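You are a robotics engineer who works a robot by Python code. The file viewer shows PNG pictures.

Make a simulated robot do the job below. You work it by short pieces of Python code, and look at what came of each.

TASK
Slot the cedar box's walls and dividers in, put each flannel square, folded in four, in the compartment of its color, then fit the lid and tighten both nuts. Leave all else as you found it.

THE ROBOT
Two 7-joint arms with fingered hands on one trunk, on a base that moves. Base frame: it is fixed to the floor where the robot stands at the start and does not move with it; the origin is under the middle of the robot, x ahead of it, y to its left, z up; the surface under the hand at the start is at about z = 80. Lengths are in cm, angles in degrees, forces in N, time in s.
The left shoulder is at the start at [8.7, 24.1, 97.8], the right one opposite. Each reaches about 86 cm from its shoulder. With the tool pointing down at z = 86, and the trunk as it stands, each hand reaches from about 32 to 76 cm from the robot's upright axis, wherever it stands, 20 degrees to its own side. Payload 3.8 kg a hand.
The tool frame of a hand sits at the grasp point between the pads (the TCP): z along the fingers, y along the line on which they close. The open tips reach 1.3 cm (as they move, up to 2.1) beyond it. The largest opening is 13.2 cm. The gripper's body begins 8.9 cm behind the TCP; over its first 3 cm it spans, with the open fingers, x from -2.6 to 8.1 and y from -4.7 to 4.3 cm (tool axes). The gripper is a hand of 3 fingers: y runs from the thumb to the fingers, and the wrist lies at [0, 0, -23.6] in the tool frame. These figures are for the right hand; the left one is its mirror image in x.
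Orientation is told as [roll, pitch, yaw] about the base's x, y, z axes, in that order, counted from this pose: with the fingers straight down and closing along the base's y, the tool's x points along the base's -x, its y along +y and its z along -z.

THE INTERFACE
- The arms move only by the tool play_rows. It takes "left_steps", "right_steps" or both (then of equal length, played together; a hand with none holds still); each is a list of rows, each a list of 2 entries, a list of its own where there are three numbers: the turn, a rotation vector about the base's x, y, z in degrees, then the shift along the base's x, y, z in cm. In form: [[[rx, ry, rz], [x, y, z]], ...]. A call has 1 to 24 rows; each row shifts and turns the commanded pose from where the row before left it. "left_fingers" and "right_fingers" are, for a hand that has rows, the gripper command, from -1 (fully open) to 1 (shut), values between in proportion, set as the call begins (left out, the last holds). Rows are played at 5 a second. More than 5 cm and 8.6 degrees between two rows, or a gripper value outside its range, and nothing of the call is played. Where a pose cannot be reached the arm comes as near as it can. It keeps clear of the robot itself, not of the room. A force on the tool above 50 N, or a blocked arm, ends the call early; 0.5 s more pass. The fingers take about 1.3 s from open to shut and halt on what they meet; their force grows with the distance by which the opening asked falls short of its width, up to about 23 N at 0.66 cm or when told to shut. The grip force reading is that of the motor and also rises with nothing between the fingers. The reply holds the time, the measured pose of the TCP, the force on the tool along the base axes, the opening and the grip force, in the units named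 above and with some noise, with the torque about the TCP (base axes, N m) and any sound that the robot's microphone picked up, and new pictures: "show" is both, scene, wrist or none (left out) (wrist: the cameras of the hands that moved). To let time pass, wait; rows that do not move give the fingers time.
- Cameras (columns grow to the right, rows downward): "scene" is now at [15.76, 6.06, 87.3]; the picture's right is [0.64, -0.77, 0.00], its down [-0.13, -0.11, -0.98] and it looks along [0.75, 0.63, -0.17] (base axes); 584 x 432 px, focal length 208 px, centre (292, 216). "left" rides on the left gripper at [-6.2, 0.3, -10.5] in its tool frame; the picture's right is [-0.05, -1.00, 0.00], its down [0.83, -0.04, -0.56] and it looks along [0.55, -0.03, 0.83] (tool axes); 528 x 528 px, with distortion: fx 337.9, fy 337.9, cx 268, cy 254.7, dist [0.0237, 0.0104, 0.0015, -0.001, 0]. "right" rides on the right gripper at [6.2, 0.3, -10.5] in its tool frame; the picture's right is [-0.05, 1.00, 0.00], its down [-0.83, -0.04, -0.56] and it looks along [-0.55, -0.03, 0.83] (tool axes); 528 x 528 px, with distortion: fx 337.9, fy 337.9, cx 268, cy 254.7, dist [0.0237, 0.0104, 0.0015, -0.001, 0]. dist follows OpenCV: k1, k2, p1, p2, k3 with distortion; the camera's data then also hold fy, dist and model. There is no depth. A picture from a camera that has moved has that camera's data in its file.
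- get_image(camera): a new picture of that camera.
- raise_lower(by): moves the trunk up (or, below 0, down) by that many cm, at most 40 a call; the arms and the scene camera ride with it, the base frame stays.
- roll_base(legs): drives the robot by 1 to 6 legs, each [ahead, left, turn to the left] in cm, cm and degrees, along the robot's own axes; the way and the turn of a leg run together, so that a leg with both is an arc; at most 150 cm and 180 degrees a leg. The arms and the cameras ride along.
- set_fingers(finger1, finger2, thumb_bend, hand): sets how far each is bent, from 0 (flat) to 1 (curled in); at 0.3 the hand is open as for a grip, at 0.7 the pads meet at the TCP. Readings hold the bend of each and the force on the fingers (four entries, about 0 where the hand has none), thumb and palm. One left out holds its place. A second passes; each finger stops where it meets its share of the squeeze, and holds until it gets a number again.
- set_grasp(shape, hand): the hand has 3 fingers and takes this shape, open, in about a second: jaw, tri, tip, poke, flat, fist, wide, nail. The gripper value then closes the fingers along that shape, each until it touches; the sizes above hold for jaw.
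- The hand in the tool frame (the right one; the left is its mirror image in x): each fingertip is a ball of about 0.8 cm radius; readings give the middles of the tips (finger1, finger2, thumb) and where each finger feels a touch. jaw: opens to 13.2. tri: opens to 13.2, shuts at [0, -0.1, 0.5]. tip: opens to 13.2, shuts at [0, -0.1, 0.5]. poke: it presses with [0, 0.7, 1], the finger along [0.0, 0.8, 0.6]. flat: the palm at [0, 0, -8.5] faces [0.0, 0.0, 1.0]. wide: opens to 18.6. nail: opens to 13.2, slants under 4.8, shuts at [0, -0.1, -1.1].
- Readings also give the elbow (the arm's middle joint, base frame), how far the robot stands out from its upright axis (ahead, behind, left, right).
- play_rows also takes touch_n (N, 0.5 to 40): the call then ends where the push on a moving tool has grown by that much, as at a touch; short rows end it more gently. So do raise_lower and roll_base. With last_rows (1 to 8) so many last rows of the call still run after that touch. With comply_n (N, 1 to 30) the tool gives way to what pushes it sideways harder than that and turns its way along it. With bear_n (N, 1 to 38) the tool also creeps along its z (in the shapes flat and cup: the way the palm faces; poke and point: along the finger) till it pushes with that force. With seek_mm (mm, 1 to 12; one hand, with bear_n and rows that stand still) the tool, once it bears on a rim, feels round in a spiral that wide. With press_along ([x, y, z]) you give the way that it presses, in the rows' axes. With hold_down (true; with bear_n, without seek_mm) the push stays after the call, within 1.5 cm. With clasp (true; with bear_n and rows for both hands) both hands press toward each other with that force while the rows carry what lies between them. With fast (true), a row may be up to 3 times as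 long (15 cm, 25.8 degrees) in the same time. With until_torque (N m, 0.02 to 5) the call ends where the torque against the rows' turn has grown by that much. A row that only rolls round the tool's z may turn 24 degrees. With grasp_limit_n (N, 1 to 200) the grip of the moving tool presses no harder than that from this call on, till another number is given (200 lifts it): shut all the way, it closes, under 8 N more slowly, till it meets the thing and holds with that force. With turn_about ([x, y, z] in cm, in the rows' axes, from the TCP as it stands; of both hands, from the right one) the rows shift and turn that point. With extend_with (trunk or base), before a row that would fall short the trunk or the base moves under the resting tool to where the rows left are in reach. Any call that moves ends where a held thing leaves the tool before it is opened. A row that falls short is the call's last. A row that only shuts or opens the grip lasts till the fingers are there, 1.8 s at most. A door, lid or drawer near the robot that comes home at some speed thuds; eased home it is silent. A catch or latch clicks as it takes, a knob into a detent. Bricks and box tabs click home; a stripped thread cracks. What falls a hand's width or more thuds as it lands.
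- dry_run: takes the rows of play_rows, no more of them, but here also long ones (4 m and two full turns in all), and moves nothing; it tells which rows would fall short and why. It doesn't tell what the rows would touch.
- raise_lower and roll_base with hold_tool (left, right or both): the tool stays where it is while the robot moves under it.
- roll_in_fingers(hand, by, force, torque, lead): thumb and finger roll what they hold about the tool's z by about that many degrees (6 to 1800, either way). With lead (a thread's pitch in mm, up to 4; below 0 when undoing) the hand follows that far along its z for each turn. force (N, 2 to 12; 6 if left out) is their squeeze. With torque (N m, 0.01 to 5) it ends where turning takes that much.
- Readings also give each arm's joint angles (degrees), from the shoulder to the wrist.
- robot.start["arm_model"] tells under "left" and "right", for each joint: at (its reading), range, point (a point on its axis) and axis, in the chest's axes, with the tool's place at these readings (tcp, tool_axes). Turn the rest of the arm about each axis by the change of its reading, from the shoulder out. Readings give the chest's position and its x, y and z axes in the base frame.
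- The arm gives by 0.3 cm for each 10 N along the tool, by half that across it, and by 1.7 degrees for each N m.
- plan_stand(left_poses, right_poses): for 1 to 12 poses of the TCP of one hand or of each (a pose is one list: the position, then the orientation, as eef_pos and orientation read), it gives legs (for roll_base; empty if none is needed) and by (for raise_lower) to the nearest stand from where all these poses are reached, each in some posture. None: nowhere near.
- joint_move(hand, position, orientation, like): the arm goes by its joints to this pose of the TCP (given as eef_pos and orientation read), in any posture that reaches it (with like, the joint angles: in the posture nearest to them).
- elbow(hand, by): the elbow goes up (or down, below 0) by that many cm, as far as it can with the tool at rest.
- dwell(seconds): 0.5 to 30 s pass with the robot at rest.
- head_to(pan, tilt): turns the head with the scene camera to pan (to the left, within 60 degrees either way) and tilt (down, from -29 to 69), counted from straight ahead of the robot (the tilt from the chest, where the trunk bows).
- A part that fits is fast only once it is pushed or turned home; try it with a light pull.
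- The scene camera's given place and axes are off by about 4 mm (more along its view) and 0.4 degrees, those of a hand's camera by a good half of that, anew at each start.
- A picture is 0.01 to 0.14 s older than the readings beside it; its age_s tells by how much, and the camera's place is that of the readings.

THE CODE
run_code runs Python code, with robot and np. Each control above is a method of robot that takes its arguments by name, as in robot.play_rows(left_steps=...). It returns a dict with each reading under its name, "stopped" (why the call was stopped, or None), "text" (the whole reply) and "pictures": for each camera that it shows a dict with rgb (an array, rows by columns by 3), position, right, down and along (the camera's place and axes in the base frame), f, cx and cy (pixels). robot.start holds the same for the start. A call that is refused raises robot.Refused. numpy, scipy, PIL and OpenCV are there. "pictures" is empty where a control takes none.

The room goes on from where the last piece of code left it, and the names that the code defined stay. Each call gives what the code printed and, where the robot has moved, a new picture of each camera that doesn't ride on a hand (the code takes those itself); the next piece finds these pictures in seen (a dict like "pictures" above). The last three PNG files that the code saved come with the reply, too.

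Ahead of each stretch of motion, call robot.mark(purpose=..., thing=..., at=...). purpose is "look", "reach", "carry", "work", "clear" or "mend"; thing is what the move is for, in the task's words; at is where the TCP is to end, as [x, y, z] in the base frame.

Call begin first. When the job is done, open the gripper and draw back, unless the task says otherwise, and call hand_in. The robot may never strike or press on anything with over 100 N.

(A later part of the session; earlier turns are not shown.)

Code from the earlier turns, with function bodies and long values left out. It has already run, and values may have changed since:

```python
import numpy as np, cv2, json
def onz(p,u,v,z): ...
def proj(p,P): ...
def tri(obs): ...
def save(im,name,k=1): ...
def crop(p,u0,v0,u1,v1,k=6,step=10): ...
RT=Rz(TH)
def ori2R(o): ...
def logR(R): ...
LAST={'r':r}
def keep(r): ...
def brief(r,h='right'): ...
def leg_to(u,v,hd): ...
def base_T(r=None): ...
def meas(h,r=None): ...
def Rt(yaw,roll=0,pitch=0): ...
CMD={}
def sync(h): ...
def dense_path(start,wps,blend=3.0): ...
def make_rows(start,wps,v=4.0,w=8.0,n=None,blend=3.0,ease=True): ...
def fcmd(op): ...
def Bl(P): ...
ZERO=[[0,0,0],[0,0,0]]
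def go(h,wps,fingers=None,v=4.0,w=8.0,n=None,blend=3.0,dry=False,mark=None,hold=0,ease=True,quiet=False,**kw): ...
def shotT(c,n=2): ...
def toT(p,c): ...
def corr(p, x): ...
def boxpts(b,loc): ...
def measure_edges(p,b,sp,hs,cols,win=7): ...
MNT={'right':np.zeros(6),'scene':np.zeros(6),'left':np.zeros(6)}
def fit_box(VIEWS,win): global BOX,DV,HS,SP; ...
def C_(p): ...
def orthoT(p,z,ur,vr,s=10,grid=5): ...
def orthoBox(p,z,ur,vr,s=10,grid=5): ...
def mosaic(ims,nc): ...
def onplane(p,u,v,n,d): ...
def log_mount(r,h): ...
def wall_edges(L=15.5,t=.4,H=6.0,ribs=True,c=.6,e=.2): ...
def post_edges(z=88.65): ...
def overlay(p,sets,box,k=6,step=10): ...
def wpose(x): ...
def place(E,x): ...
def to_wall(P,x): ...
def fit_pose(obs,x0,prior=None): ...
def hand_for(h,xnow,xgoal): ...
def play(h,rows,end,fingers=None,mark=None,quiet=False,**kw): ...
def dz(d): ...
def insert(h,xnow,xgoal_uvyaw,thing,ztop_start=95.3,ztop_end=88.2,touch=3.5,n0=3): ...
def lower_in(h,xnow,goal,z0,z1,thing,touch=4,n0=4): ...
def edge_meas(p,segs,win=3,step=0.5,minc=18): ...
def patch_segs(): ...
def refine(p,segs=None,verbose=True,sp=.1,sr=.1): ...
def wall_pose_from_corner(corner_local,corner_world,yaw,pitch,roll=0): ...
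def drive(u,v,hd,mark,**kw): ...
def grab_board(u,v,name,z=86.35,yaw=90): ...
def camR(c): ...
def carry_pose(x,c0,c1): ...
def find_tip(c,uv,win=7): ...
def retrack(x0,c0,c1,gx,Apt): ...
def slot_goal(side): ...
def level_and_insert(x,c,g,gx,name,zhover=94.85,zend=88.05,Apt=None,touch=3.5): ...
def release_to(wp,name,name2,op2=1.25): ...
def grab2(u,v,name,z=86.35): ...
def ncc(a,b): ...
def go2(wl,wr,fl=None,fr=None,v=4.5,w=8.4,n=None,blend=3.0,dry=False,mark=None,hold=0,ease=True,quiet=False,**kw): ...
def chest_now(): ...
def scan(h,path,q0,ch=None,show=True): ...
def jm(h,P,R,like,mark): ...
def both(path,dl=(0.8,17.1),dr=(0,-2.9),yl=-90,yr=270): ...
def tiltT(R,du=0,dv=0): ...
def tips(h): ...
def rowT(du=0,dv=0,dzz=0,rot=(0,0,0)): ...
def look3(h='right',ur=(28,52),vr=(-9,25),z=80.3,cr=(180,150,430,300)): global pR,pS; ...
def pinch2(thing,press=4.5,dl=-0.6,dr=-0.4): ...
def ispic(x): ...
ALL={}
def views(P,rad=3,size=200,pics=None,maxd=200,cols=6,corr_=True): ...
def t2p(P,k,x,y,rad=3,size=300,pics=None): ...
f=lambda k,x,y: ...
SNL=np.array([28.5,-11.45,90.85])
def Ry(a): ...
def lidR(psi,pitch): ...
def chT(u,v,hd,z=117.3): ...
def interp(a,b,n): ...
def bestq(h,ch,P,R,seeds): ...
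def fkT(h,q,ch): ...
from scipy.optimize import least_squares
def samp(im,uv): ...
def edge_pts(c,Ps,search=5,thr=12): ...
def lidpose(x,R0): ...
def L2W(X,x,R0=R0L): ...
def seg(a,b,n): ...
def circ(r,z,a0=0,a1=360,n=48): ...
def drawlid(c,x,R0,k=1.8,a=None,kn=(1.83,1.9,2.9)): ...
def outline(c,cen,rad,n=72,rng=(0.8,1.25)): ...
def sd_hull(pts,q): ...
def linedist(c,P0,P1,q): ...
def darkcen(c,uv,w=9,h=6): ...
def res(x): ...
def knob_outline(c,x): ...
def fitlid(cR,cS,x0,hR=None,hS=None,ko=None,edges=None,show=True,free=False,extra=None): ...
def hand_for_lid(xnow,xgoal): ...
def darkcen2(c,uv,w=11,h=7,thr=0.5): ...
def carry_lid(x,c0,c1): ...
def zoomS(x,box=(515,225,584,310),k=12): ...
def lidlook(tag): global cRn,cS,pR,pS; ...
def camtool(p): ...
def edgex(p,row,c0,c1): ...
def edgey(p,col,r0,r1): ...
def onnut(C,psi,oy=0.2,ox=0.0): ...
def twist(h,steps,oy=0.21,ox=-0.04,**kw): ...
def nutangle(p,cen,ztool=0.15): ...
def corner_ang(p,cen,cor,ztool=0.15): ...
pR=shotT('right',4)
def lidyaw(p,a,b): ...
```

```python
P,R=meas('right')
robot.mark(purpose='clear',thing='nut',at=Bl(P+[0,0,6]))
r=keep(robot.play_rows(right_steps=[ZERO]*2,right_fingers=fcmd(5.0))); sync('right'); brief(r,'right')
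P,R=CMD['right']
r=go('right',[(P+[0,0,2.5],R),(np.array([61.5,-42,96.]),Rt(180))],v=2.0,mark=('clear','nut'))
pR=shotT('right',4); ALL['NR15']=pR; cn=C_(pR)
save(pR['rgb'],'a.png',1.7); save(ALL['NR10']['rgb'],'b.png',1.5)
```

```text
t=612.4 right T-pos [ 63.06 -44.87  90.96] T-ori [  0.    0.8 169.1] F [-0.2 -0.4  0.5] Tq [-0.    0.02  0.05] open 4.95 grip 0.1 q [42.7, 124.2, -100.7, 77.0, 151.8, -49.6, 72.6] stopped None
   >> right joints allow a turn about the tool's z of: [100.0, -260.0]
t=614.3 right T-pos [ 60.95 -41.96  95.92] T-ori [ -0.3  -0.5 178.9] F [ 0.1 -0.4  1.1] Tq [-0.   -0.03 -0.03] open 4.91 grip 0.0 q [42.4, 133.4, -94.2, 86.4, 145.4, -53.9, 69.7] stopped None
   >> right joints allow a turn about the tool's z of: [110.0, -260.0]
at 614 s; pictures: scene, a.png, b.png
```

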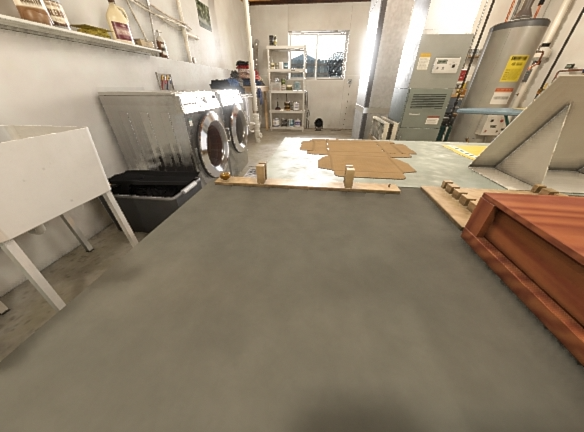

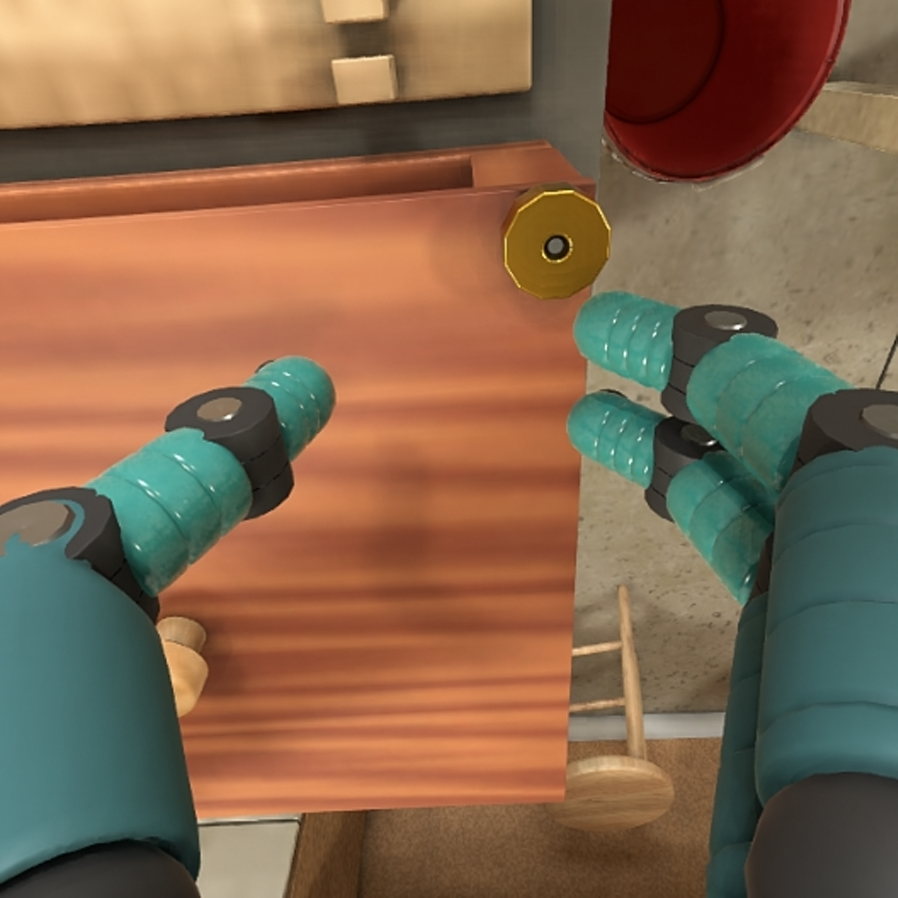

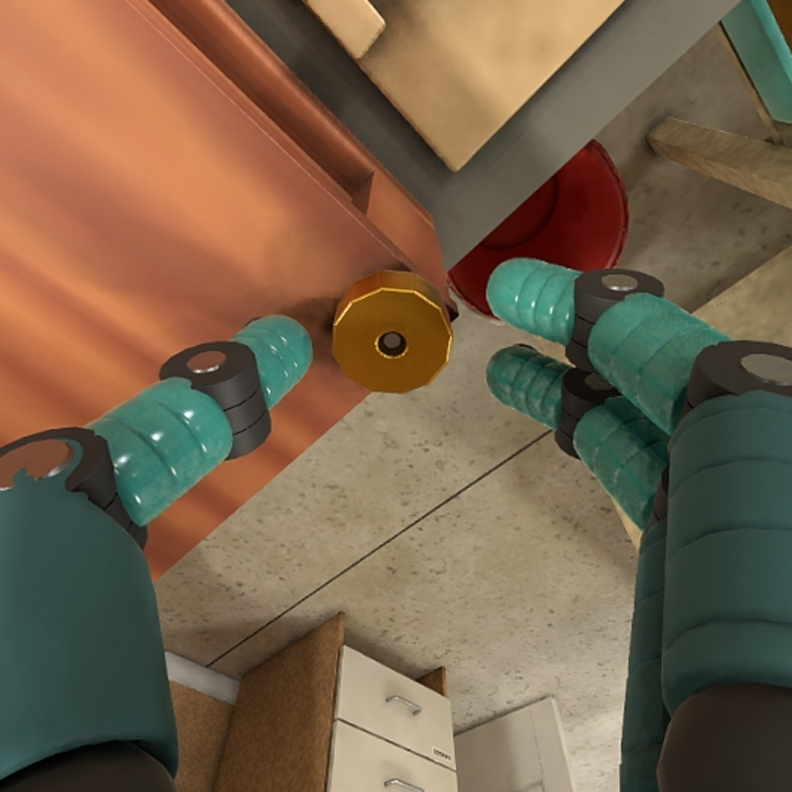

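```python
print('stool foot',onz(cn,622/1.7,587/1.7,0).round(),'wall',onz(cn,680/1.7,712/1.7,0).round(),'seat',onz(cn,610/1.7,795/1.7,60).round())
c10_=C_(ALL['NR10']); print('cabinet',onz(c10_,343/1.5,615/1.5,0).round(),onz(c10_,443/1.5,668/1.5,0).round())
print('nut1',onz(cn,556/1.7,247/1.7,90.97).round(2),'lid corners',onz(cn,596/1.7,181/1.7,89.45).round(2),onz(cn,565/1.7,800/1.7,89.45).round(2))
sync('left'); print(meas('left')[0],LAST['r']['left_joint angles'],base_T())
NUTL=np.array([83.35,43.55,82.7])
ql=LAST['r']['left_joint angles']
for st in [(10.05,10.9,-40),(10.05,10.9,-34),(11,12,-30)]:
    for psi_ in (0,-60,-90,90):
        print(st,psi_,bestq('left',chT(*st),NUTL+[0,0,0.1],Rt(psi_),[ql])[0],bestq('left',chT(*st),NUTL+[0,0,6],Rt(psi_),[ql])[0][:2])
for st in [(10.05,10.9,-20),(10.05,10.9,-10),(10.05,10.9,0),(4,10,-20),(2,8,-25)]:
    for psi_ in (0,-90,180):
        print(st,psi_,bestq('left',chT(*st),SNL+[0,0,0.3],Rt(psi_),[ql])[0])
```

```text
stool foot [-59. -79.  -0.] wall [-121. -103.    0.] seat [-39. -61.  60.]
cabinet [ -60. -144.    0.] [ -58. -193.    0.]
nut1 [ 62.37 -45.    90.97] lid corners [ 63.61 -46.27  89.45] [ 28.09 -46.54  89.45]
[34.8970873  50.33923915 90.89      ] [98.8, 61.9, -92.8, 109.6, -85.2, 71.1, -117.7] (array([10.07, 10.86]), 36.1, 117.42)
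(10.05, 10.9, -40) 0 (np.float64(0.0), 47, [43.0, 89.0, -61.0, 50.0, -68.0, 68.0, -82.0], [55.0, 45.0, 117.0]) (np.float64(0.0), 42)
(10.05, 10.9, -40) -60 (np.float64(0.0), 31, [39.0, 88.0, -54.0, 50.0, -72.0, 70.0, -141.0], [55.0, 45.0, 116.0]) (np.float64(0.0), 32)
(10.05, 10.9, -40) -90 (np.float64(0.0), 1, [37.0, 88.0, -49.0, 50.0, -74.0, 71.0, -171.0], [55.0, 45.0, 115.0]) (np.float64(0.0), 3)
(10.05, 10.9, -40) 90 (np.float64(24.79), 0, [118.0, 70.0, 147.0, 71.0, -164.0, -37.0, -172.0], [58.0, 32.0, 130.0]) (np.float64(0.0), 42)
(10.05, 10.9, -34) 0 (np.float64(0.0), 42, [58.0, 81.0, -69.0, 44.0, -73.0, 71.0, -83.0], [55.0, 44.0, 115.0]) (np.float64(0.0), 38)
(10.05, 10.9, -34) -60 (np.float64(0.0), 30, [56.0, 80.0, -65.0, 44.0, -75.0, 72.0, -142.0], [55.0, 45.0, 115.0]) (np.float64(0.0), 32)
(10.05, 10.9, -34) -90 (np.float64(0.0), 0, [54.0, 80.0, -61.0, 43.0, -78.0, 74.0, -172.0], [55.0, 45.0, 114.0]) (np.float64(0.0), 2)
(10.05, 10.9, -34) 90 (np.float64(0.0), 0, [46.0, 76.0, -38.0, 43.0, 87.0, -80.0, -172.0], [54.0, 45.0, 112.0]) (np.float64(0.0), 22)
(11, 12, -30) 0 (np.float64(0.0), 43, [64.0, 76.0, -73.0, 45.0, -75.0, 72.0, -80.0], [55.0, 46.0, 115.0]) (np.float64(0.0), 38)
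(11, 12, -30) -60 (np.float64(0.0), 33, [62.0, 76.0, -69.0, 45.0, -77.0, 73.0, -139.0], [55.0, 46.0, 115.0]) (np.float64(0.0), 35)
(11, 12, -30) -90 (np.float64(0.0), 3, [61.0, 76.0, -67.0, 45.0, -79.0, 74.0, -169.0], [55.0, 46.0, 114.0]) (np.float64(0.0), 5)
(11, 12, -30) 90 (np.float64(0.0), 3, [53.0, 72.0, -45.0, 45.0, 86.0, -80.0, -169.0], [54.0, 46.0, 112.0]) (np.float64(0.0), 38)
(10.05, 10.9, -20) 0 (np.float64(0.0), 32, [116.0, 9.0, -90.0, 102.0, -82.0, 69.0, 44.0], [46.0, 11.0, 125.0])
(10.05, 10.9, -20) -90 (np.float64(0.0), 32, [116.0, 9.0, -90.0, 102.0, -82.0, 69.0, -46.0], [46.0, 11.0, 125.0])
(10.05, 10.9, -20) 180 (np.float64(0.0), 32, [114.0, 9.0, -88.0, 102.0, -83.0, 71.0, -135.0], [46.0, 11.0, 124.0])
(10.05, 10.9, -10) 0 (np.float64(0.0), 24, [119.0, 1.0, -89.0, 95.0, -79.0, 69.0, 36.0], [43.0, 13.0, 125.0])
(10.05, 10.9, -10) -90 (np.float64(0.0), 24, [119.0, 1.0, -89.0, 95.0, -80.0, 69.0, -54.0], [43.0, 13.0, 125.0])
(10.05, 10.9, -10) 180 (np.float64(0.0), 24, [116.0, 1.0, -87.0, 95.0, -82.0, 72.0, -143.0], [43.0, 13.0, 124.0])
(10.05, 10.9, 0) 0 (np.float64(0.0), 16, [123.0, -7.0, -87.0, 90.0, -77.0, 69.0, 28.0], [39.0, 15.0, 125.0])
(10.05, 10.9, 0) -90 (np.float64(0.0), 16, [122.0, -7.0, -87.0, 90.0, -78.0, 69.0, -62.0], [39.0, 15.0, 125.0])
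(10.05, 10.9, 0) 180 (np.float64(0.0), 16, [119.0, -7.0, -85.0, 90.0, -81.0, 72.0, -151.0], [40.0, 15.0, 123.0])
(4, 10, -20) 0 (np.float64(0.0), 39, [113.0, 16.0, -91.0, 101.0, -82.0, 70.0, 36.0], [43.0, 13.0, 125.0])
(4, 10, -20) -90 (np.float64(0.0), 39, [113.0, 16.0, -91.0, 101.0, -82.0, 70.0, -54.0], [43.0, 13.0, 124.0])
(4, 10, -20) 180 (np.float64(0.0), 28, [111.0, 16.0, -89.0, 101.0, -84.0, 73.0, -144.0], [43.0, 13.0, 123.0])
(2, 8, -25) 0 (np.float64(0.0), 36, [110.0, 25.0, -91.0, 108.0, -85.0, 71.0, 39.0], [44.0, 12.0, 124.0])
(2, 8, -25) -90 (np.float64(0.0), 36, [110.0, 25.0, -91.0, 108.0, -85.0, 71.0, -51.0], [44.0, 12.0, 124.0])
(2, 8, -25) 180 (np.float64(0.0), 31, [108.0, 25.0, -90.0, 108.0, -86.0, 73.0, -141.0], [44.0, 13.0, 123.0])
at 614 s; pictures: none, as the robot has not moved
```

```python
sync('right')
r=go('right',[(np.array([59.5,-30,99.5]),Rt(195)),(np.array([56.8,-11,100.]),Rt(220))],v=4.5,mark=('clear','nut'))
print(r['stands out'])
r=drive(10.05,10.9,-36,('reach','nut'))
brief(r,'right'); brief(r,'left'); print(r['stands out'])
wps=[(np.array([72,22,94.]),Rt(-80)),(np.array([83.3,43.4,88.]),Rt(-30))]
d=go('left',wps+[(np.array([83.35,43.4,82.8]),Rt(-30))],dry=True)
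```

```text
t=616.7 right T-pos [ 56.76 -10.91  99.99] T-ori [   0.1    0.  -140. ] F [ 0.4  0.1 -0.3] Tq [ 0.01 -0.03 -0.02] open 4.91 grip 0.0 q [41.1, 135.4, -48.6, 131.0, 118.3, -59.0, 100.7] stopped None
   >> right joints allow a turn about the tool's z of: [80.0, -280.0]
[49.9, 28.0, 49.5, 56.2]
leg [-0.02, 0.05, -72.1] -> (array([ 9.74, 10.29]), -34.7, 117.44) None
t=620.2 right T-pos [  4.73 -40.65 100.02] T-ori [  0.3  -0.1 148.8] F [-0.6  0.3 -0.3] Tq [0.02 0.06 0.  ] open 4.91 grip 0.1 q [41.0, 135.4, -48.5, 130.9, 118.3, -59.0, 100.7] stopped None
t=620.2 left T-pos [55.7  -0.18 90.86] T-ori [  -0.1   -0.1 -129.2] F [ 0.1  0.  -0.1] Tq [-0.01 -0.06 -0.05] open 3.02 grip 0.1 q [98.6, 61.7, -92.9, 109.4, -85.2, 71.0, -117.8] stopped None
[49.9, 28.0, 49.4, 56.2]
16 rows
every row is in reach
left fingertips at the last pose, as now bent (base frame): [[59.4, 76.1, 82.3], [57.1, 76.5, 82.3], [57.8, 71.5, 82.4]]
at 620 s; pictures: scene
```

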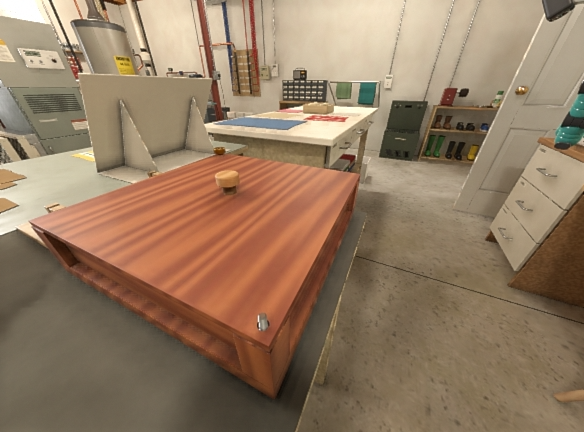

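```python
pS=shotT('scene',4); ALL['NS20']=pS; cS=C_(pS); print(proj(cS,SNL),cS['position'].round(1))
save(crop(pS,240,300,300,360,14),'b.png',1)
robot.mark(purpose='reach',thing='nut',at=Bl([83.35,43.5,87.5]))
r=keep(robot.set_grasp(shape='tip',hand='left'))
wps=[(np.array([72,22,95.]),Rt(-80)),(np.array([81.5,40,91.]),Rt(-35)),(np.array([83.35,43.5,87.5]),Rt(-30))]
r=go('left',wps,fingers=fcmd(4.2),v=4.0,hold=2,mark=('reach','nut')); print(r['left_fingertips'])
pL=shotT('left',4); ALL['NL3']=pL; cl=C_(pL)
save(pL['rgb'],'a.png',1.8); print(proj(cl,NUTL))
```

```text
[259.85676941 315.1337211 ] [ 22.8  -4.6 104.3]
t=625.7 left T-pos [83.25 43.58 87.68] T-ori [  0.   -0.1 -30.3] F [ 0.6  0.1 -0.9] Tq [-0.    0.01  0.02] open 4.12 grip 0.0 q [75.9, 87.3, -98.0, 48.4, -57.6, 68.7, -114.4] stopped None
   >> left joints allow a turn about the tool's z of: [60.0, -290.0]
[[-1.19, 2.77, 0.38], [1.22, 2.89, 0.68], [0.01, -3.03, 0.47]]
[263.94115252 183.7895536 ]
at 626 s; pictures: scene, b.png, a.png
```

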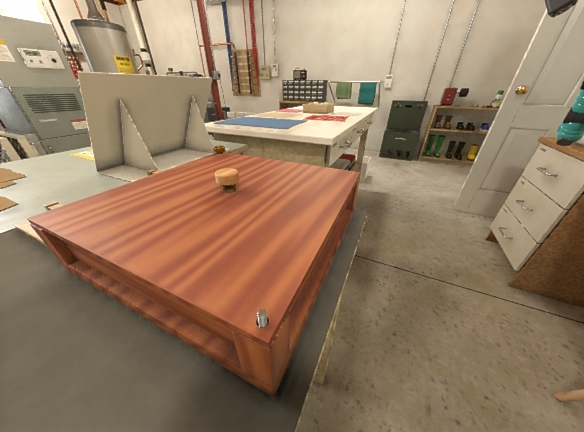

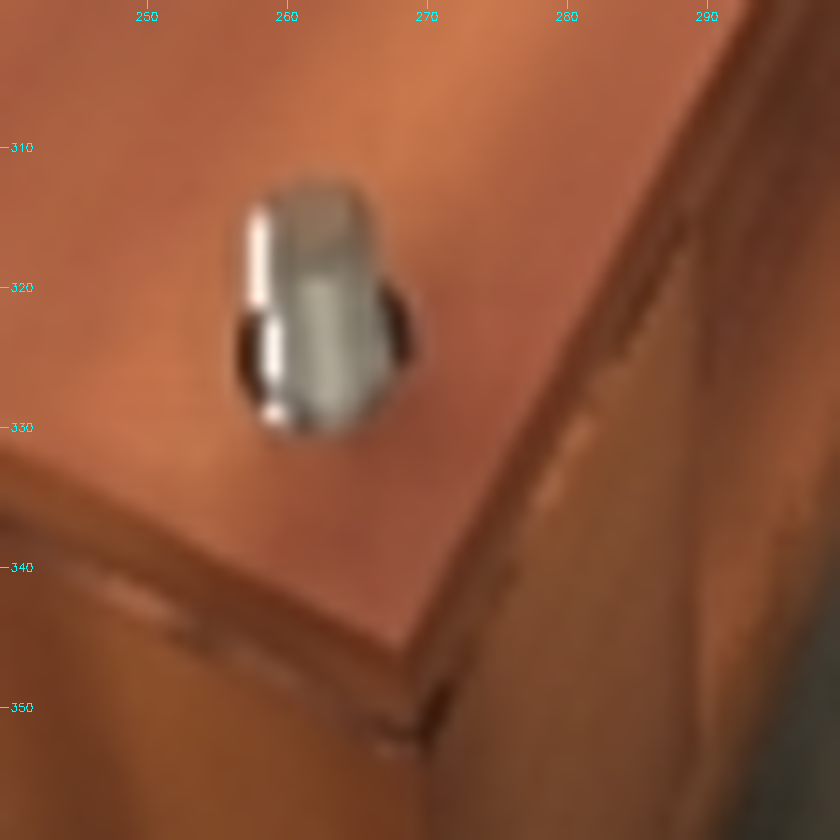

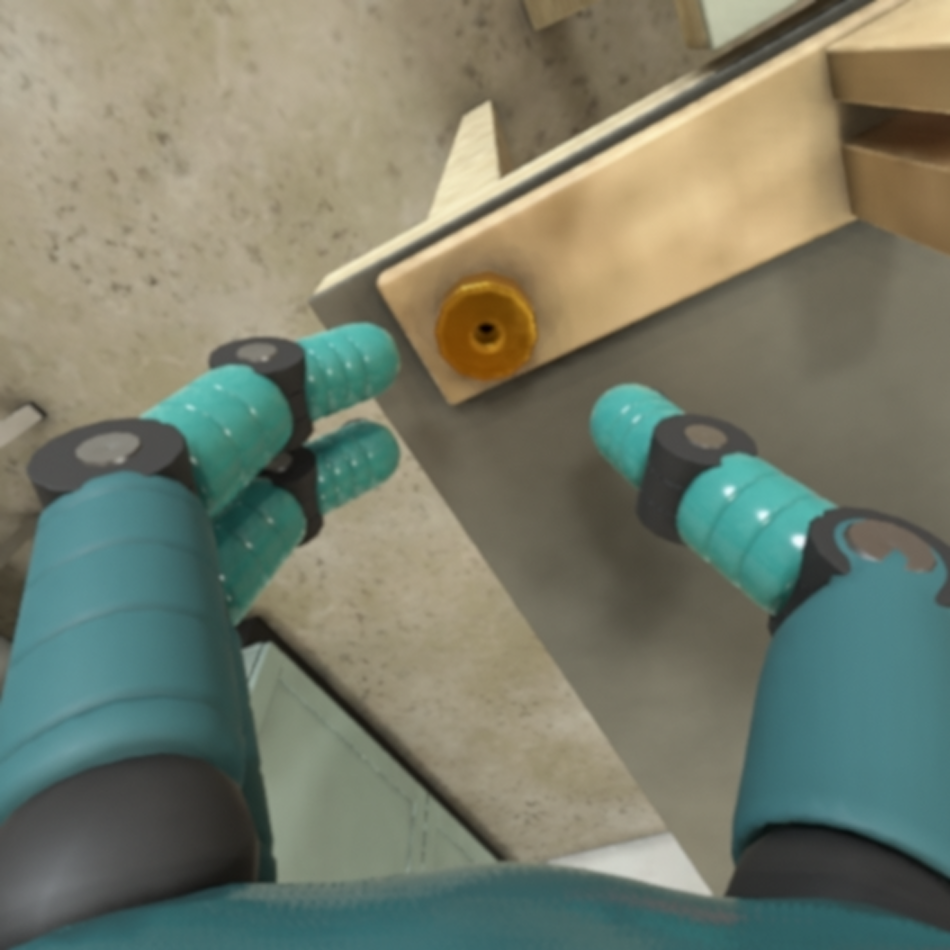

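```python
def ballov(p,box,k,ct=None):
    h=p['cam']; ct=ct or camtool(p); im=crop(p,*box,k)
    for T in p['r'][h+'_fingertips']:
        d=np.array(T)-ct['position']; d/=np.linalg.norm(d); a=np.cross(d,[0,1,0]); a/=np.linalg.norm(a); b=np.cross(d,a)
        t=np.linspace(0,2*np.pi,40)
        for u in proj(ct,np.array(T)+0.8*(np.cos(t)[:,None]*a+np.sin(t)[:,None]*b)): cv2.circle(im,(int((u[0]-box[0]+.5)*k),int((u[1]-box[1]+.5)*k)),1,(255,255,0),-1)
    return im
save(ballov(pL,(165,140,385,285),5),'a.png',1); save(ballov(ALL['NR3'],(155,135,375,280),5),'b.png',1); save(crop(pL,230,140,310,220,11),'c.png',1)
```

```text
at 626 s; pictures: a.png, b.png, c.png
```

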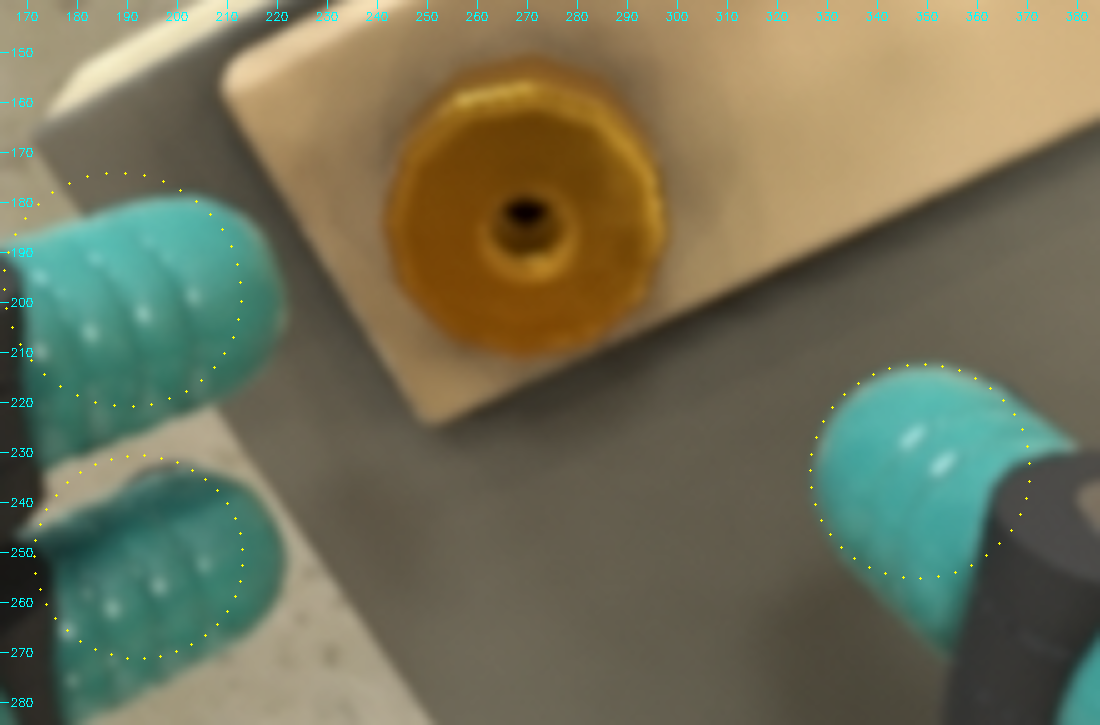

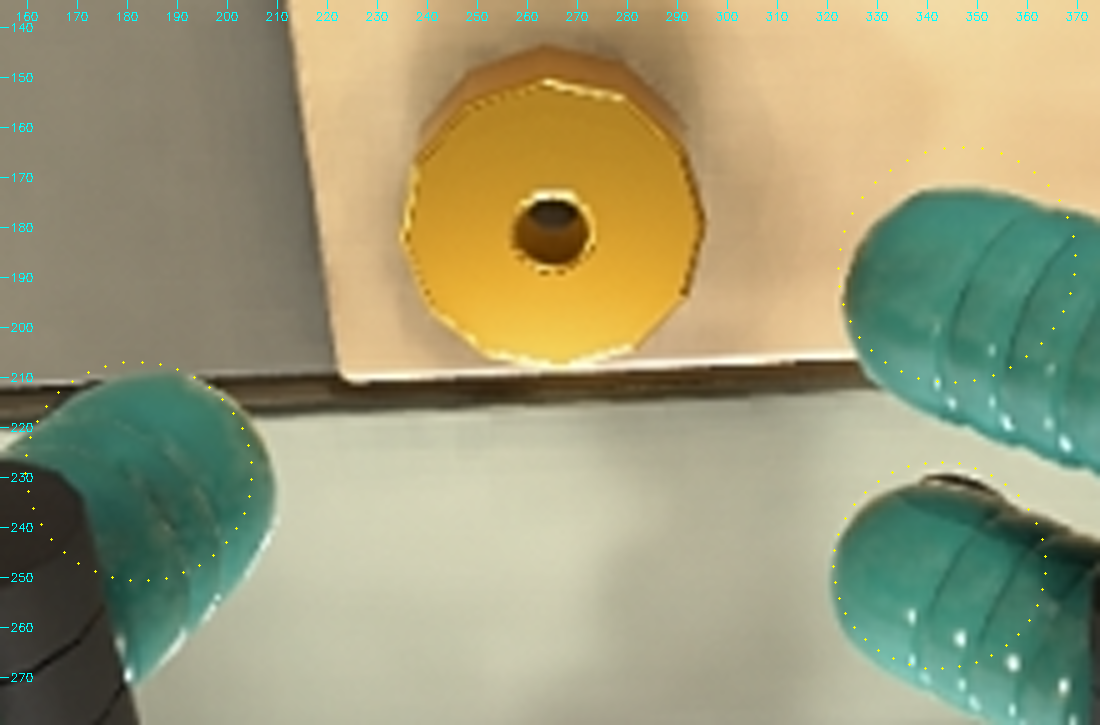

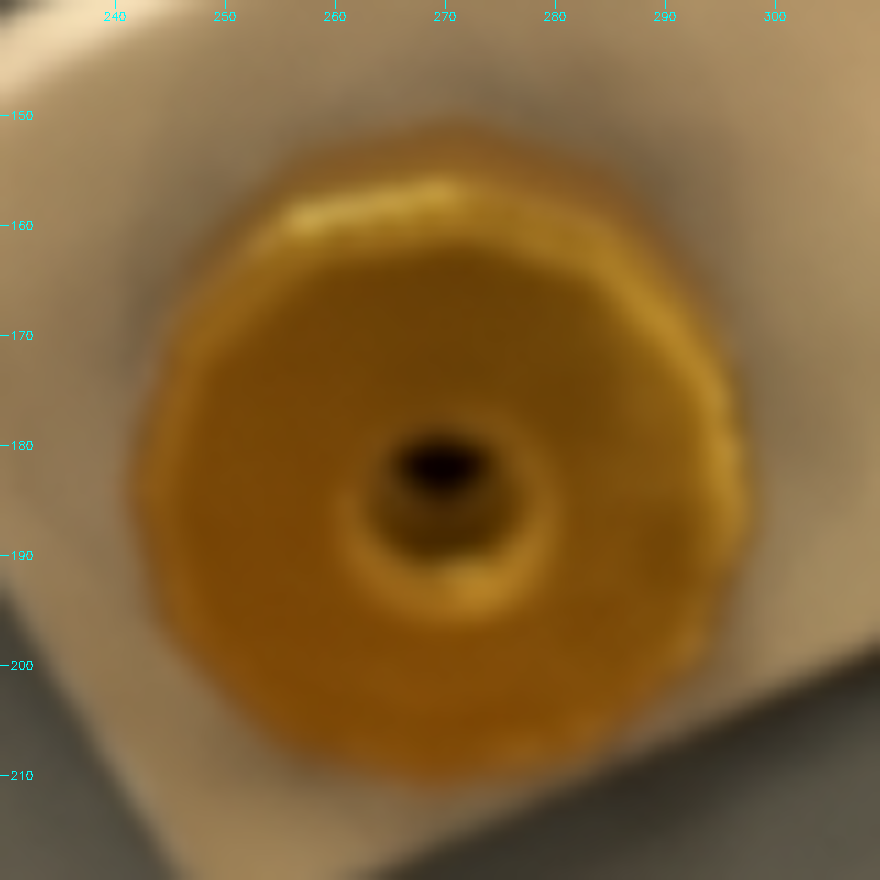

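```python
ctr=camtool(ALL['NR3'])
fr=[((743,340),2.15),((922,441),2.3),((252,432),0.95),((30,556),1.15),((713,459),-0.25)]
fl=[(256,352),(107,449),(706,437),(885,543),(281,463)]
Xs=[onplane(ctr,u/1.8-.22,v/1.8-.22,(1,0,0),x)*[-1,1,1] for (u,v),x in fr]; print(np.round(Xs,2))
Xs[0][1]-=0.05; Xs[1][1]-=0.03
MNT['left']=np.zeros(6); ct0=camtool(pL)
def res(x): return np.r_[np.concatenate([(proj(corr(ct0,x),X)-(np.array(u)/1.8-.22))/1.5 for X,u in zip(Xs,fl)]),x[:3]/0.25]
s=least_squares(res,np.zeros(6)); print(s.x.round(2),s.fun.round(1))
MNT['left']=s.x; ctl=camtool(pL); cl=C_(pL)
zt=meas('left')[0][2]-82.7
X=onplane(ctl,270.0,186.0,(0,0,1),zt); print('nut in tool',X.round(2),'width',np.linalg.norm(onplane(ctl,241.7,184.5,(0,0,1),zt)-onplane(ctl,298.3,184.5,(0,0,1),zt)).round(2),'world',onz(cl,270,186,82.7).round(2))
P=(83.4,43.3,83.0)
for k,x,y in [('NL1',512,143),('L46',212,734)]:
    c=corr(ALL[k],np.zeros(6)); uv=proj(c,np.array(P)); Z=(np.array(P)-c['position'])@c['along']; sc=300/(2*max(6,int(3*c['f']/Z)))
    print(k,onz(C_(ALL[k]),uv[0]+(x%300-150)/sc,uv[1]+(y%300-150)/sc,82.7).round(2))
```

```text
[[-2.15  4.12 -1.85]
 [-2.3   4.81 -5.02]
 [-0.95 -3.68 -1.83]
 [-1.15 -5.34 -4.89]
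 [ 0.25  4.16 -1.5 ]]
[-0.03 -0.12  0.04 -0.19  0.14 -0.81] [-0.2  0.8  1.4 -0.5 -2.6 -0.7  1.7  0.8 -1.8 -0.5 -0.1 -0.5  0.2]
nut in tool [0.11 0.09 4.98] width 2.87 world [83.23 43.53 82.7 ]
NL1 [83.42 43.75 82.7 ]
L46 [83.47 43.62 82.7 ]
at 626 s; pictures: none, as the robot has not moved
```

```python
P,R=CMD['left']; tgt=P+R@np.array([X[0]-0.03,X[1]-0.17,0]); tgt[2]=82.75; print(tgt)
r=go('left',[(tgt,R)],v=1.5,mark=('reach','nut'),touch_n=5)
r=keep(robot.play_rows(left_steps=[ZERO]*6,left_fingers=1.0,grasp_limit_n=10)); brief(r,'left'); print(r['left_finger forces'],r['left_fingertips'])
pL=shotT('left',4); ALL['NL4']=pL
save(crop(pL,170,150,370,310,5),'a.png',1)
```

```text
[83.24368092 43.46775848 82.75      ]
t=628.0 left T-pos [83.25 43.58 82.91] T-ori [  0.   -0.1 -30.3] F [ 0.3  0.6 -0.3] Tq [-0.02  0.01  0.  ] open 4.12 grip 0.0 q [69.7, 82.6, -96.9, 43.7, -54.7, 64.7, -116.8] stopped None
   >> left joints allow a turn about the tool's z of: [50.0, -300.0]
t=630.0 left T-pos [83.24 43.56 82.91] T-ori [  0.   -0.1 -30.3] F [-0.6  0.5  0. ] Tq [ 0.03  0.02 -0.01] open 1.96 grip 8.7 q [69.7, 82.6, -96.9, 43.8, -54.7, 64.7, -116.8] stopped None
   >> left joints allow a turn about the tool's z of: [50.0, -300.0]
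[3.8, 3.4, 0.1, 0.0, 7.0, 0.0] [[-1.19, 1.82, 0.53], [1.16, 1.63, 0.5], [0.07, -1.87, 0.38]]
at 630 s; pictures: scene, a.png
```

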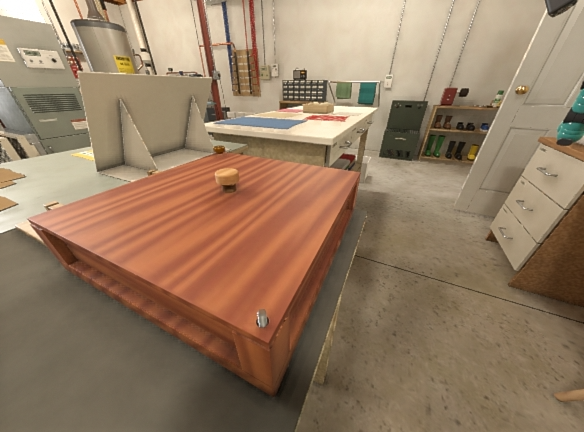

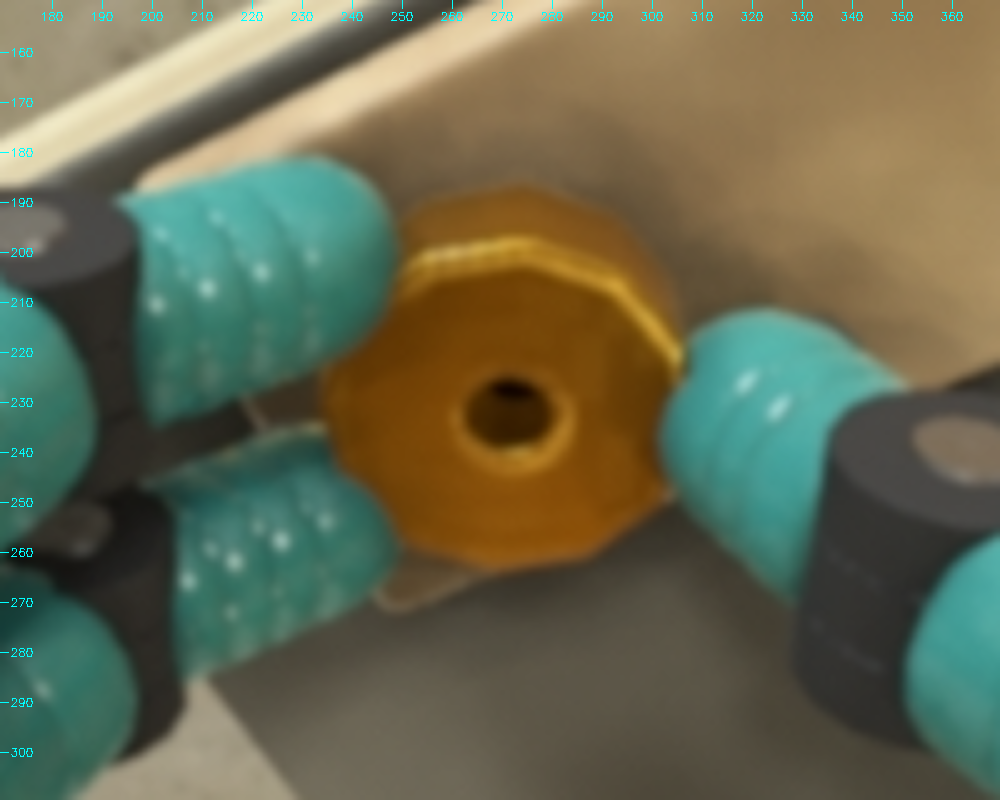

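```python
P,R=CMD['left']
wps=[(P+[0,0,5.0],R),(np.array([70,23,95.]),Rt(-15)),(np.array([46,-4,96.5]),Rt(10))]
d=go('left',wps,v=3.5,dry=True)
if 'every row is in reach' in d['text']:
    r=go('left',wps,v=3.5,mark=('carry','nut')); print(r['left_finger forces'])
    r=drive(3,14,-12,('carry','nut'),hold_tool='left'); brief(r,'left'); brief(r,'right')
    pS=shotT('scene',4); ALL['NS21']=pS; cS=C_(pS); print(proj(cS,SNL),cS['position'].round(1))
    d=go('left',[(np.array([28.5,-11.6,96.0]),Rt(20)),(np.array([28.5,-11.6,91.0]),Rt(20))],v=3.5,dry=True)
```

```text
21 rows
every row is in reach
left fingertips at the last pose, as now bent (base frame): [[43.5, 17.6, 96.1], [41.6, 16.1, 96.1], [44.6, 13.9, 96.2]]
t=634.7 left T-pos [45.84 -3.7  96.68] T-ori [0.  0.3 9.8] F [ 0.1  0.4 -0.7] Tq [ 0.   -0.02  0.01] open 1.98 grip 10.1 q [110.8, 53.9, -93.5, 117.6, -78.3, 71.7, 37.7] stopped None
   >> left joints allow a turn about the tool's z of: [210.0, -170.0]
[5.0, 4.4, 0.0, 0.0, 9.0, 0.0]
leg [-7.7, 0.73, 22.8] -> (array([ 3.1 , 14.28]), -12.4, 117.5) None
t=638.3 left T-pos [45.86 -3.89 96.71] T-ori [-0.4 -0.2  9.9] F [-0.1 -0.7 -0.6] Tq [-0.01  0.04  0.  ] open 1.98 grip 10.3 q [111.3, 20.7, -87.9, 75.0, -75.3, 79.1, 7.2] stopped None
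t=638.3 right T-pos [ 18.2  -35.01 100.02] T-ori [  0.3  -0.1 171.6] F [-0.1  0.4  0.7] Tq [-0.   -0.01  0.01] open 4.91 grip 0.0 q [40.8, 135.2, -48.4, 130.9, 118.2, -59.1, 100.9] stopped None
[363.60936327 242.1180018 ] [ 21.    5.2 104.4]
8 rows
every row is in reach
left fingertips at the last pose, as now bent (base frame): [[30.5, 3.4, 90.4], [28.8, 1.6, 90.4], [32.1, 0.0, 90.5]]
at 638 s; pictures: scene
```

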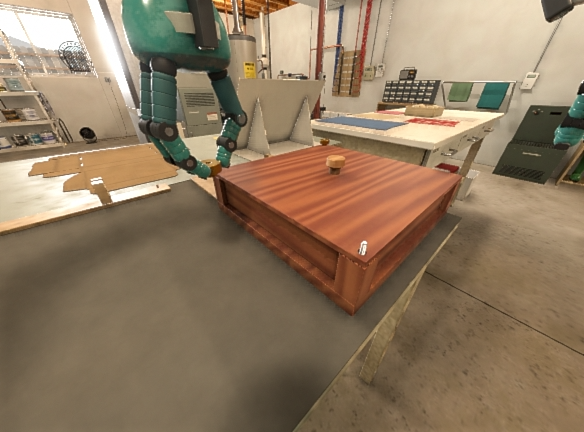

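```python
print('stud from NS20',onz(C_(ALL['NS20']),262.2,315.2,90.85).round(2),onz(C_(ALL['NS20']),262.7,324.7,89.45).round(2))
save(crop(pS,345,225,385,270,16),'c.png',1)
r=go('left',[(np.array([36,-9.5,96.6]),Rt(16)),(np.array([28.45,-11.65,96.1]),Rt(20))],v=3.0,hold=2,mark=('carry','nut')); print(r['left_finger forces'],r['left_fingertips'])
pL=shotT('left',5); ALL['NL5']=pL; cl=C_(pL); pS=shotT('scene',4); ALL['NS22']=pS; cS=C_(pS)
save(crop(pL,215,135,335,275,7),'a.png',1); save(crop(pS,320,160,430,270,8),'b.png',1); print(proj(cl,SNL))
```

```text
stud from NS20 [ 28.35 -11.52  90.85] [ 28.49 -11.61  89.45]
t=640.4 left T-pos [ 28.52 -11.85  96.07] T-ori [-0.  -0.1 19.9] F [-0.2  0.5 -0.4] Tq [-0.    0.02  0.  ] open 1.94 grip 9.8 q [119.0, 3.9, -85.6, 81.2, -74.0, 75.9, 41.0] stopped None
   >> left joints allow a turn about the tool's z of: [210.0, -190.0]
[6.1, 6.1, 0.0, 0.0, 8.7, 0.1] [[-1.19, 1.82, 0.53], [1.14, 1.59, 0.58], [0.0, -1.8, 0.36]]
[267.05669419 179.40789827]
at 640 s; pictures: scene, c.png, a.png, b.png
```

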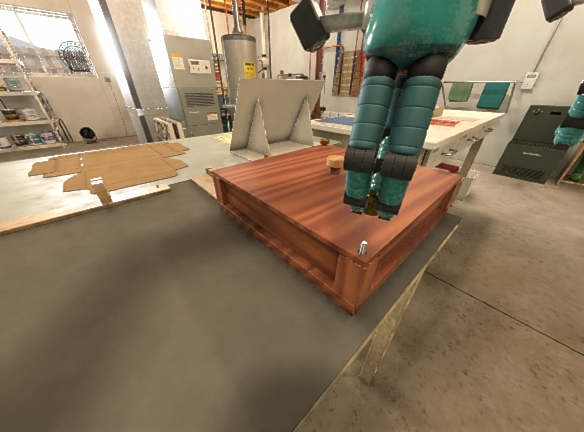

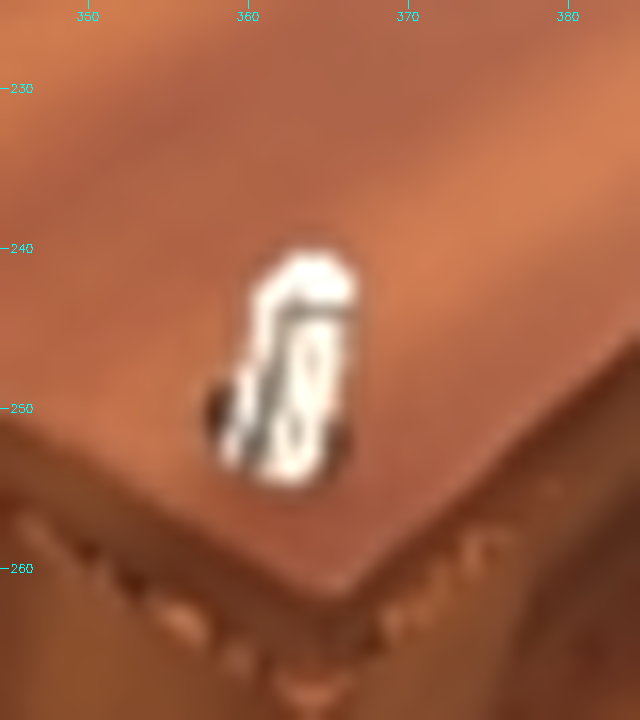

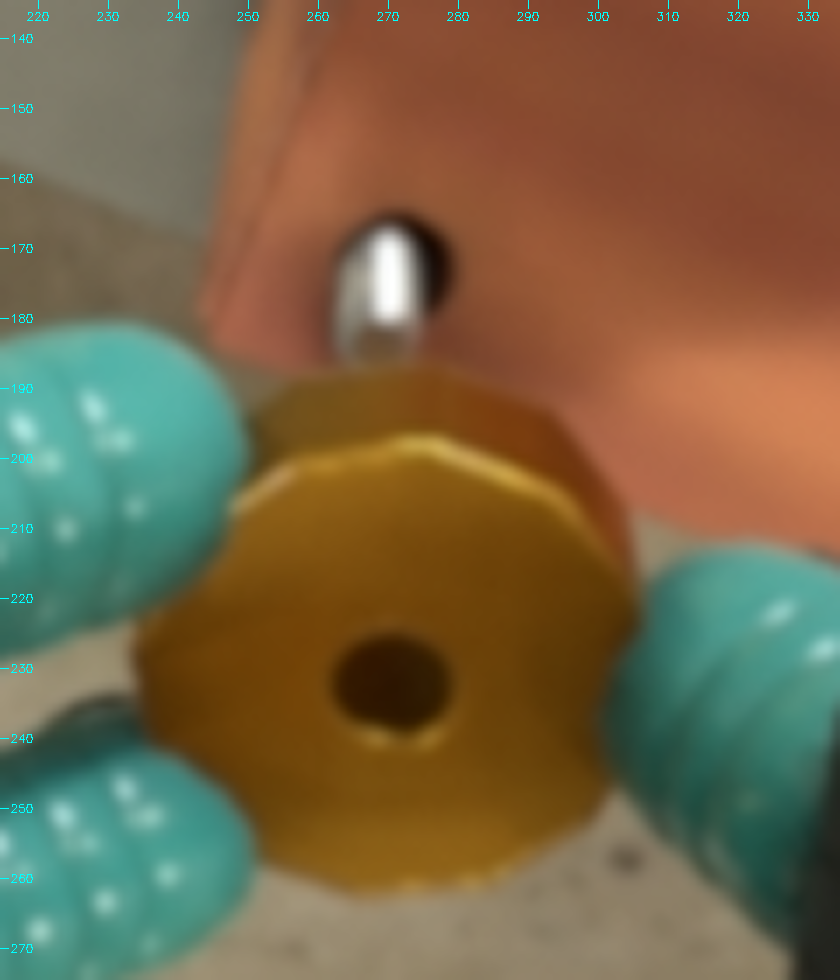

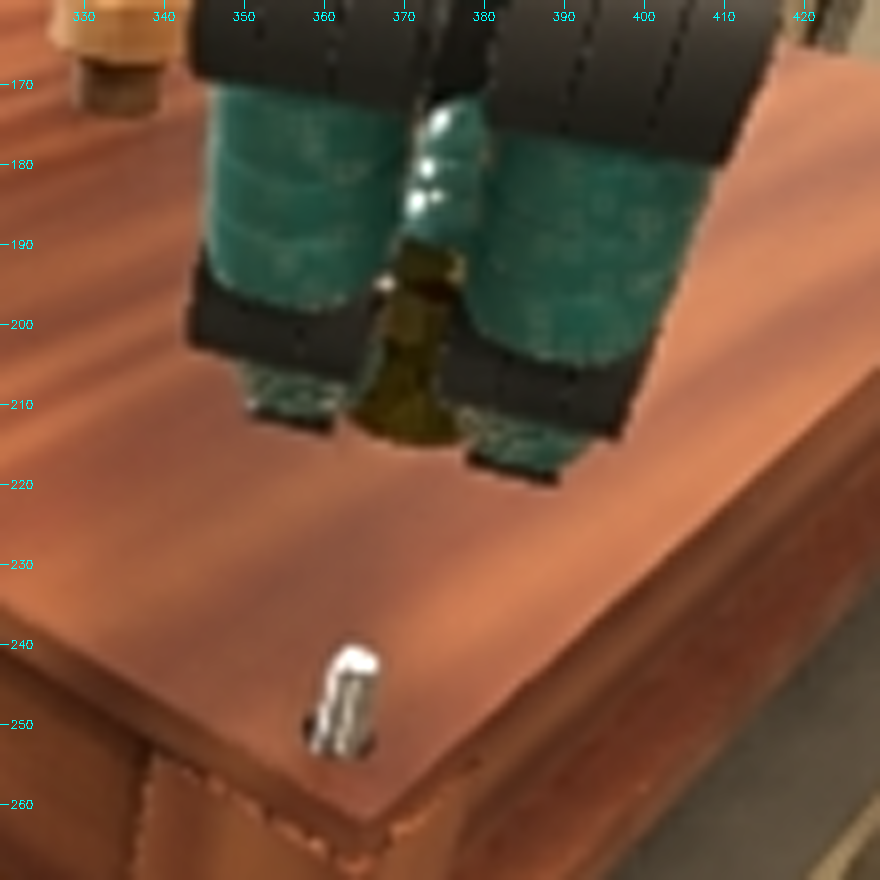

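```python
ctl=camtool(pL); Pm,Rm=meas('left')
N=onplane(ctl,270.5,232.2,(0,0,1),0.2); print('nut',N.round(2))
for uv in ((268.4,182.8),(268.4,182.0)): print('stud',onplane(ctl,*uv,(0,0,1),Pm[2]-90.85).round(2))
print('lid hole',onplane(ctl,271,172.8,(0,0,1),Pm[2]-89.45).round(2))
S=onplane(ctl,268.4,182.5,(0,0,1),Pm[2]-90.85); dT=Rm@(S-N); print('shift T',dT.round(2),'nut world',(Pm+Rm@N).round(2),'stud world',(Pm+Rm@S).round(2))
print('scene: stud',onz(cS,363.9,242.2,90.85).round(2),'nut top hole',onz(cS,373.3,195.3,Pm[2]-0.2).round(2), tri([(cS,363.9,242.2),(cl,268.4,182.5)]))
print(CMD['left'][0])
```

```text
nut [0.06 0.09 0.2 ]
stud [0.03 0.17 5.22]
stud [-0.01  0.18  5.22]
lid hole [0.01 0.03 6.62]
shift T [ 0.02  0.1  -5.02] nut world [ 28.44 -11.78  95.87] stud world [ 28.45 -11.69  90.85]
scene: stud [ 28.47 -11.47  90.85] nut top hole [ 28.86 -11.98  95.87] (array([ 28.4297635 , -11.53396313,  90.85363546]), [array([ 0.7, -0.1]), array([-0.4, -1.3])])
[ 28.45 -11.65  96.1 ]
at 640 s; pictures: none, as the robot has not moved
```

```python
P,R=CMD['left']; P1=P+[0.01,0.11,0]
r=go('left',[(np.r_[P1[:2],94.5],R),(np.r_[P1[:2],92.9],R)],v=0.9,blend=0.5,mark=('carry','nut'))
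r=go('left',[(np.r_[P1[:2],91.7],R)],v=0.15,ease=False,mark=('carry','nut'),touch_n=2.5)
print(r['left_finger forces'],r['left_fingertips'])
pL=shotT('left',4); ALL['NL6']=pL; pS=shotT('scene',4)
save(crop(pL,215,135,335,275,7),'a.png',1); save(crop(pS,320,180,430,290,8),'b.png',1)
```

```text
t=641.7 left T-pos [ 28.65 -11.47  92.78] T-ori [ 0.1  0.  19.9] F [-0.1 -0.6 -0.1] Tq [ 0.03  0.01 -0.05] open 1.94 grip 10.2 q [116.3, 2.6, -88.4, 81.3, -76.4, 73.2, 41.6] stopped None
   >> left joints allow a turn about the tool's z of: [210.0, -190.0]
t=643.3 left T-pos [ 28.53 -11.44  92.5 ] T-ori [ 0.1  0.  19.9] F [ 1.5 -1.   1.4] Tq [ 0.    0.   -0.01] open 1.96 grip 10.0 q [116.0, 2.5, -88.6, 81.3, -76.6, 73.0, 41.6] stopped stopped in row 5 (left hand): the force on the tool changed by as much as was asked; the commanded pose now lies on the row's line, as far along as the tool got
   >> left joints allow a turn about the tool's z of: [210.0, -190.0] | stopped in row 5 (left hand): the force on the tool changed by as much as was asked; the commanded pose now lies on the row's line, as far along as the tool got
[6.4, 6.4, 0.1, 0.2, 9.3, 0.0] [[-1.19, 1.82, 0.53], [1.14, 1.59, 0.58], [0.0, -1.8, 0.36]]
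at 643 s; pictures: scene, a.png, b.png
```

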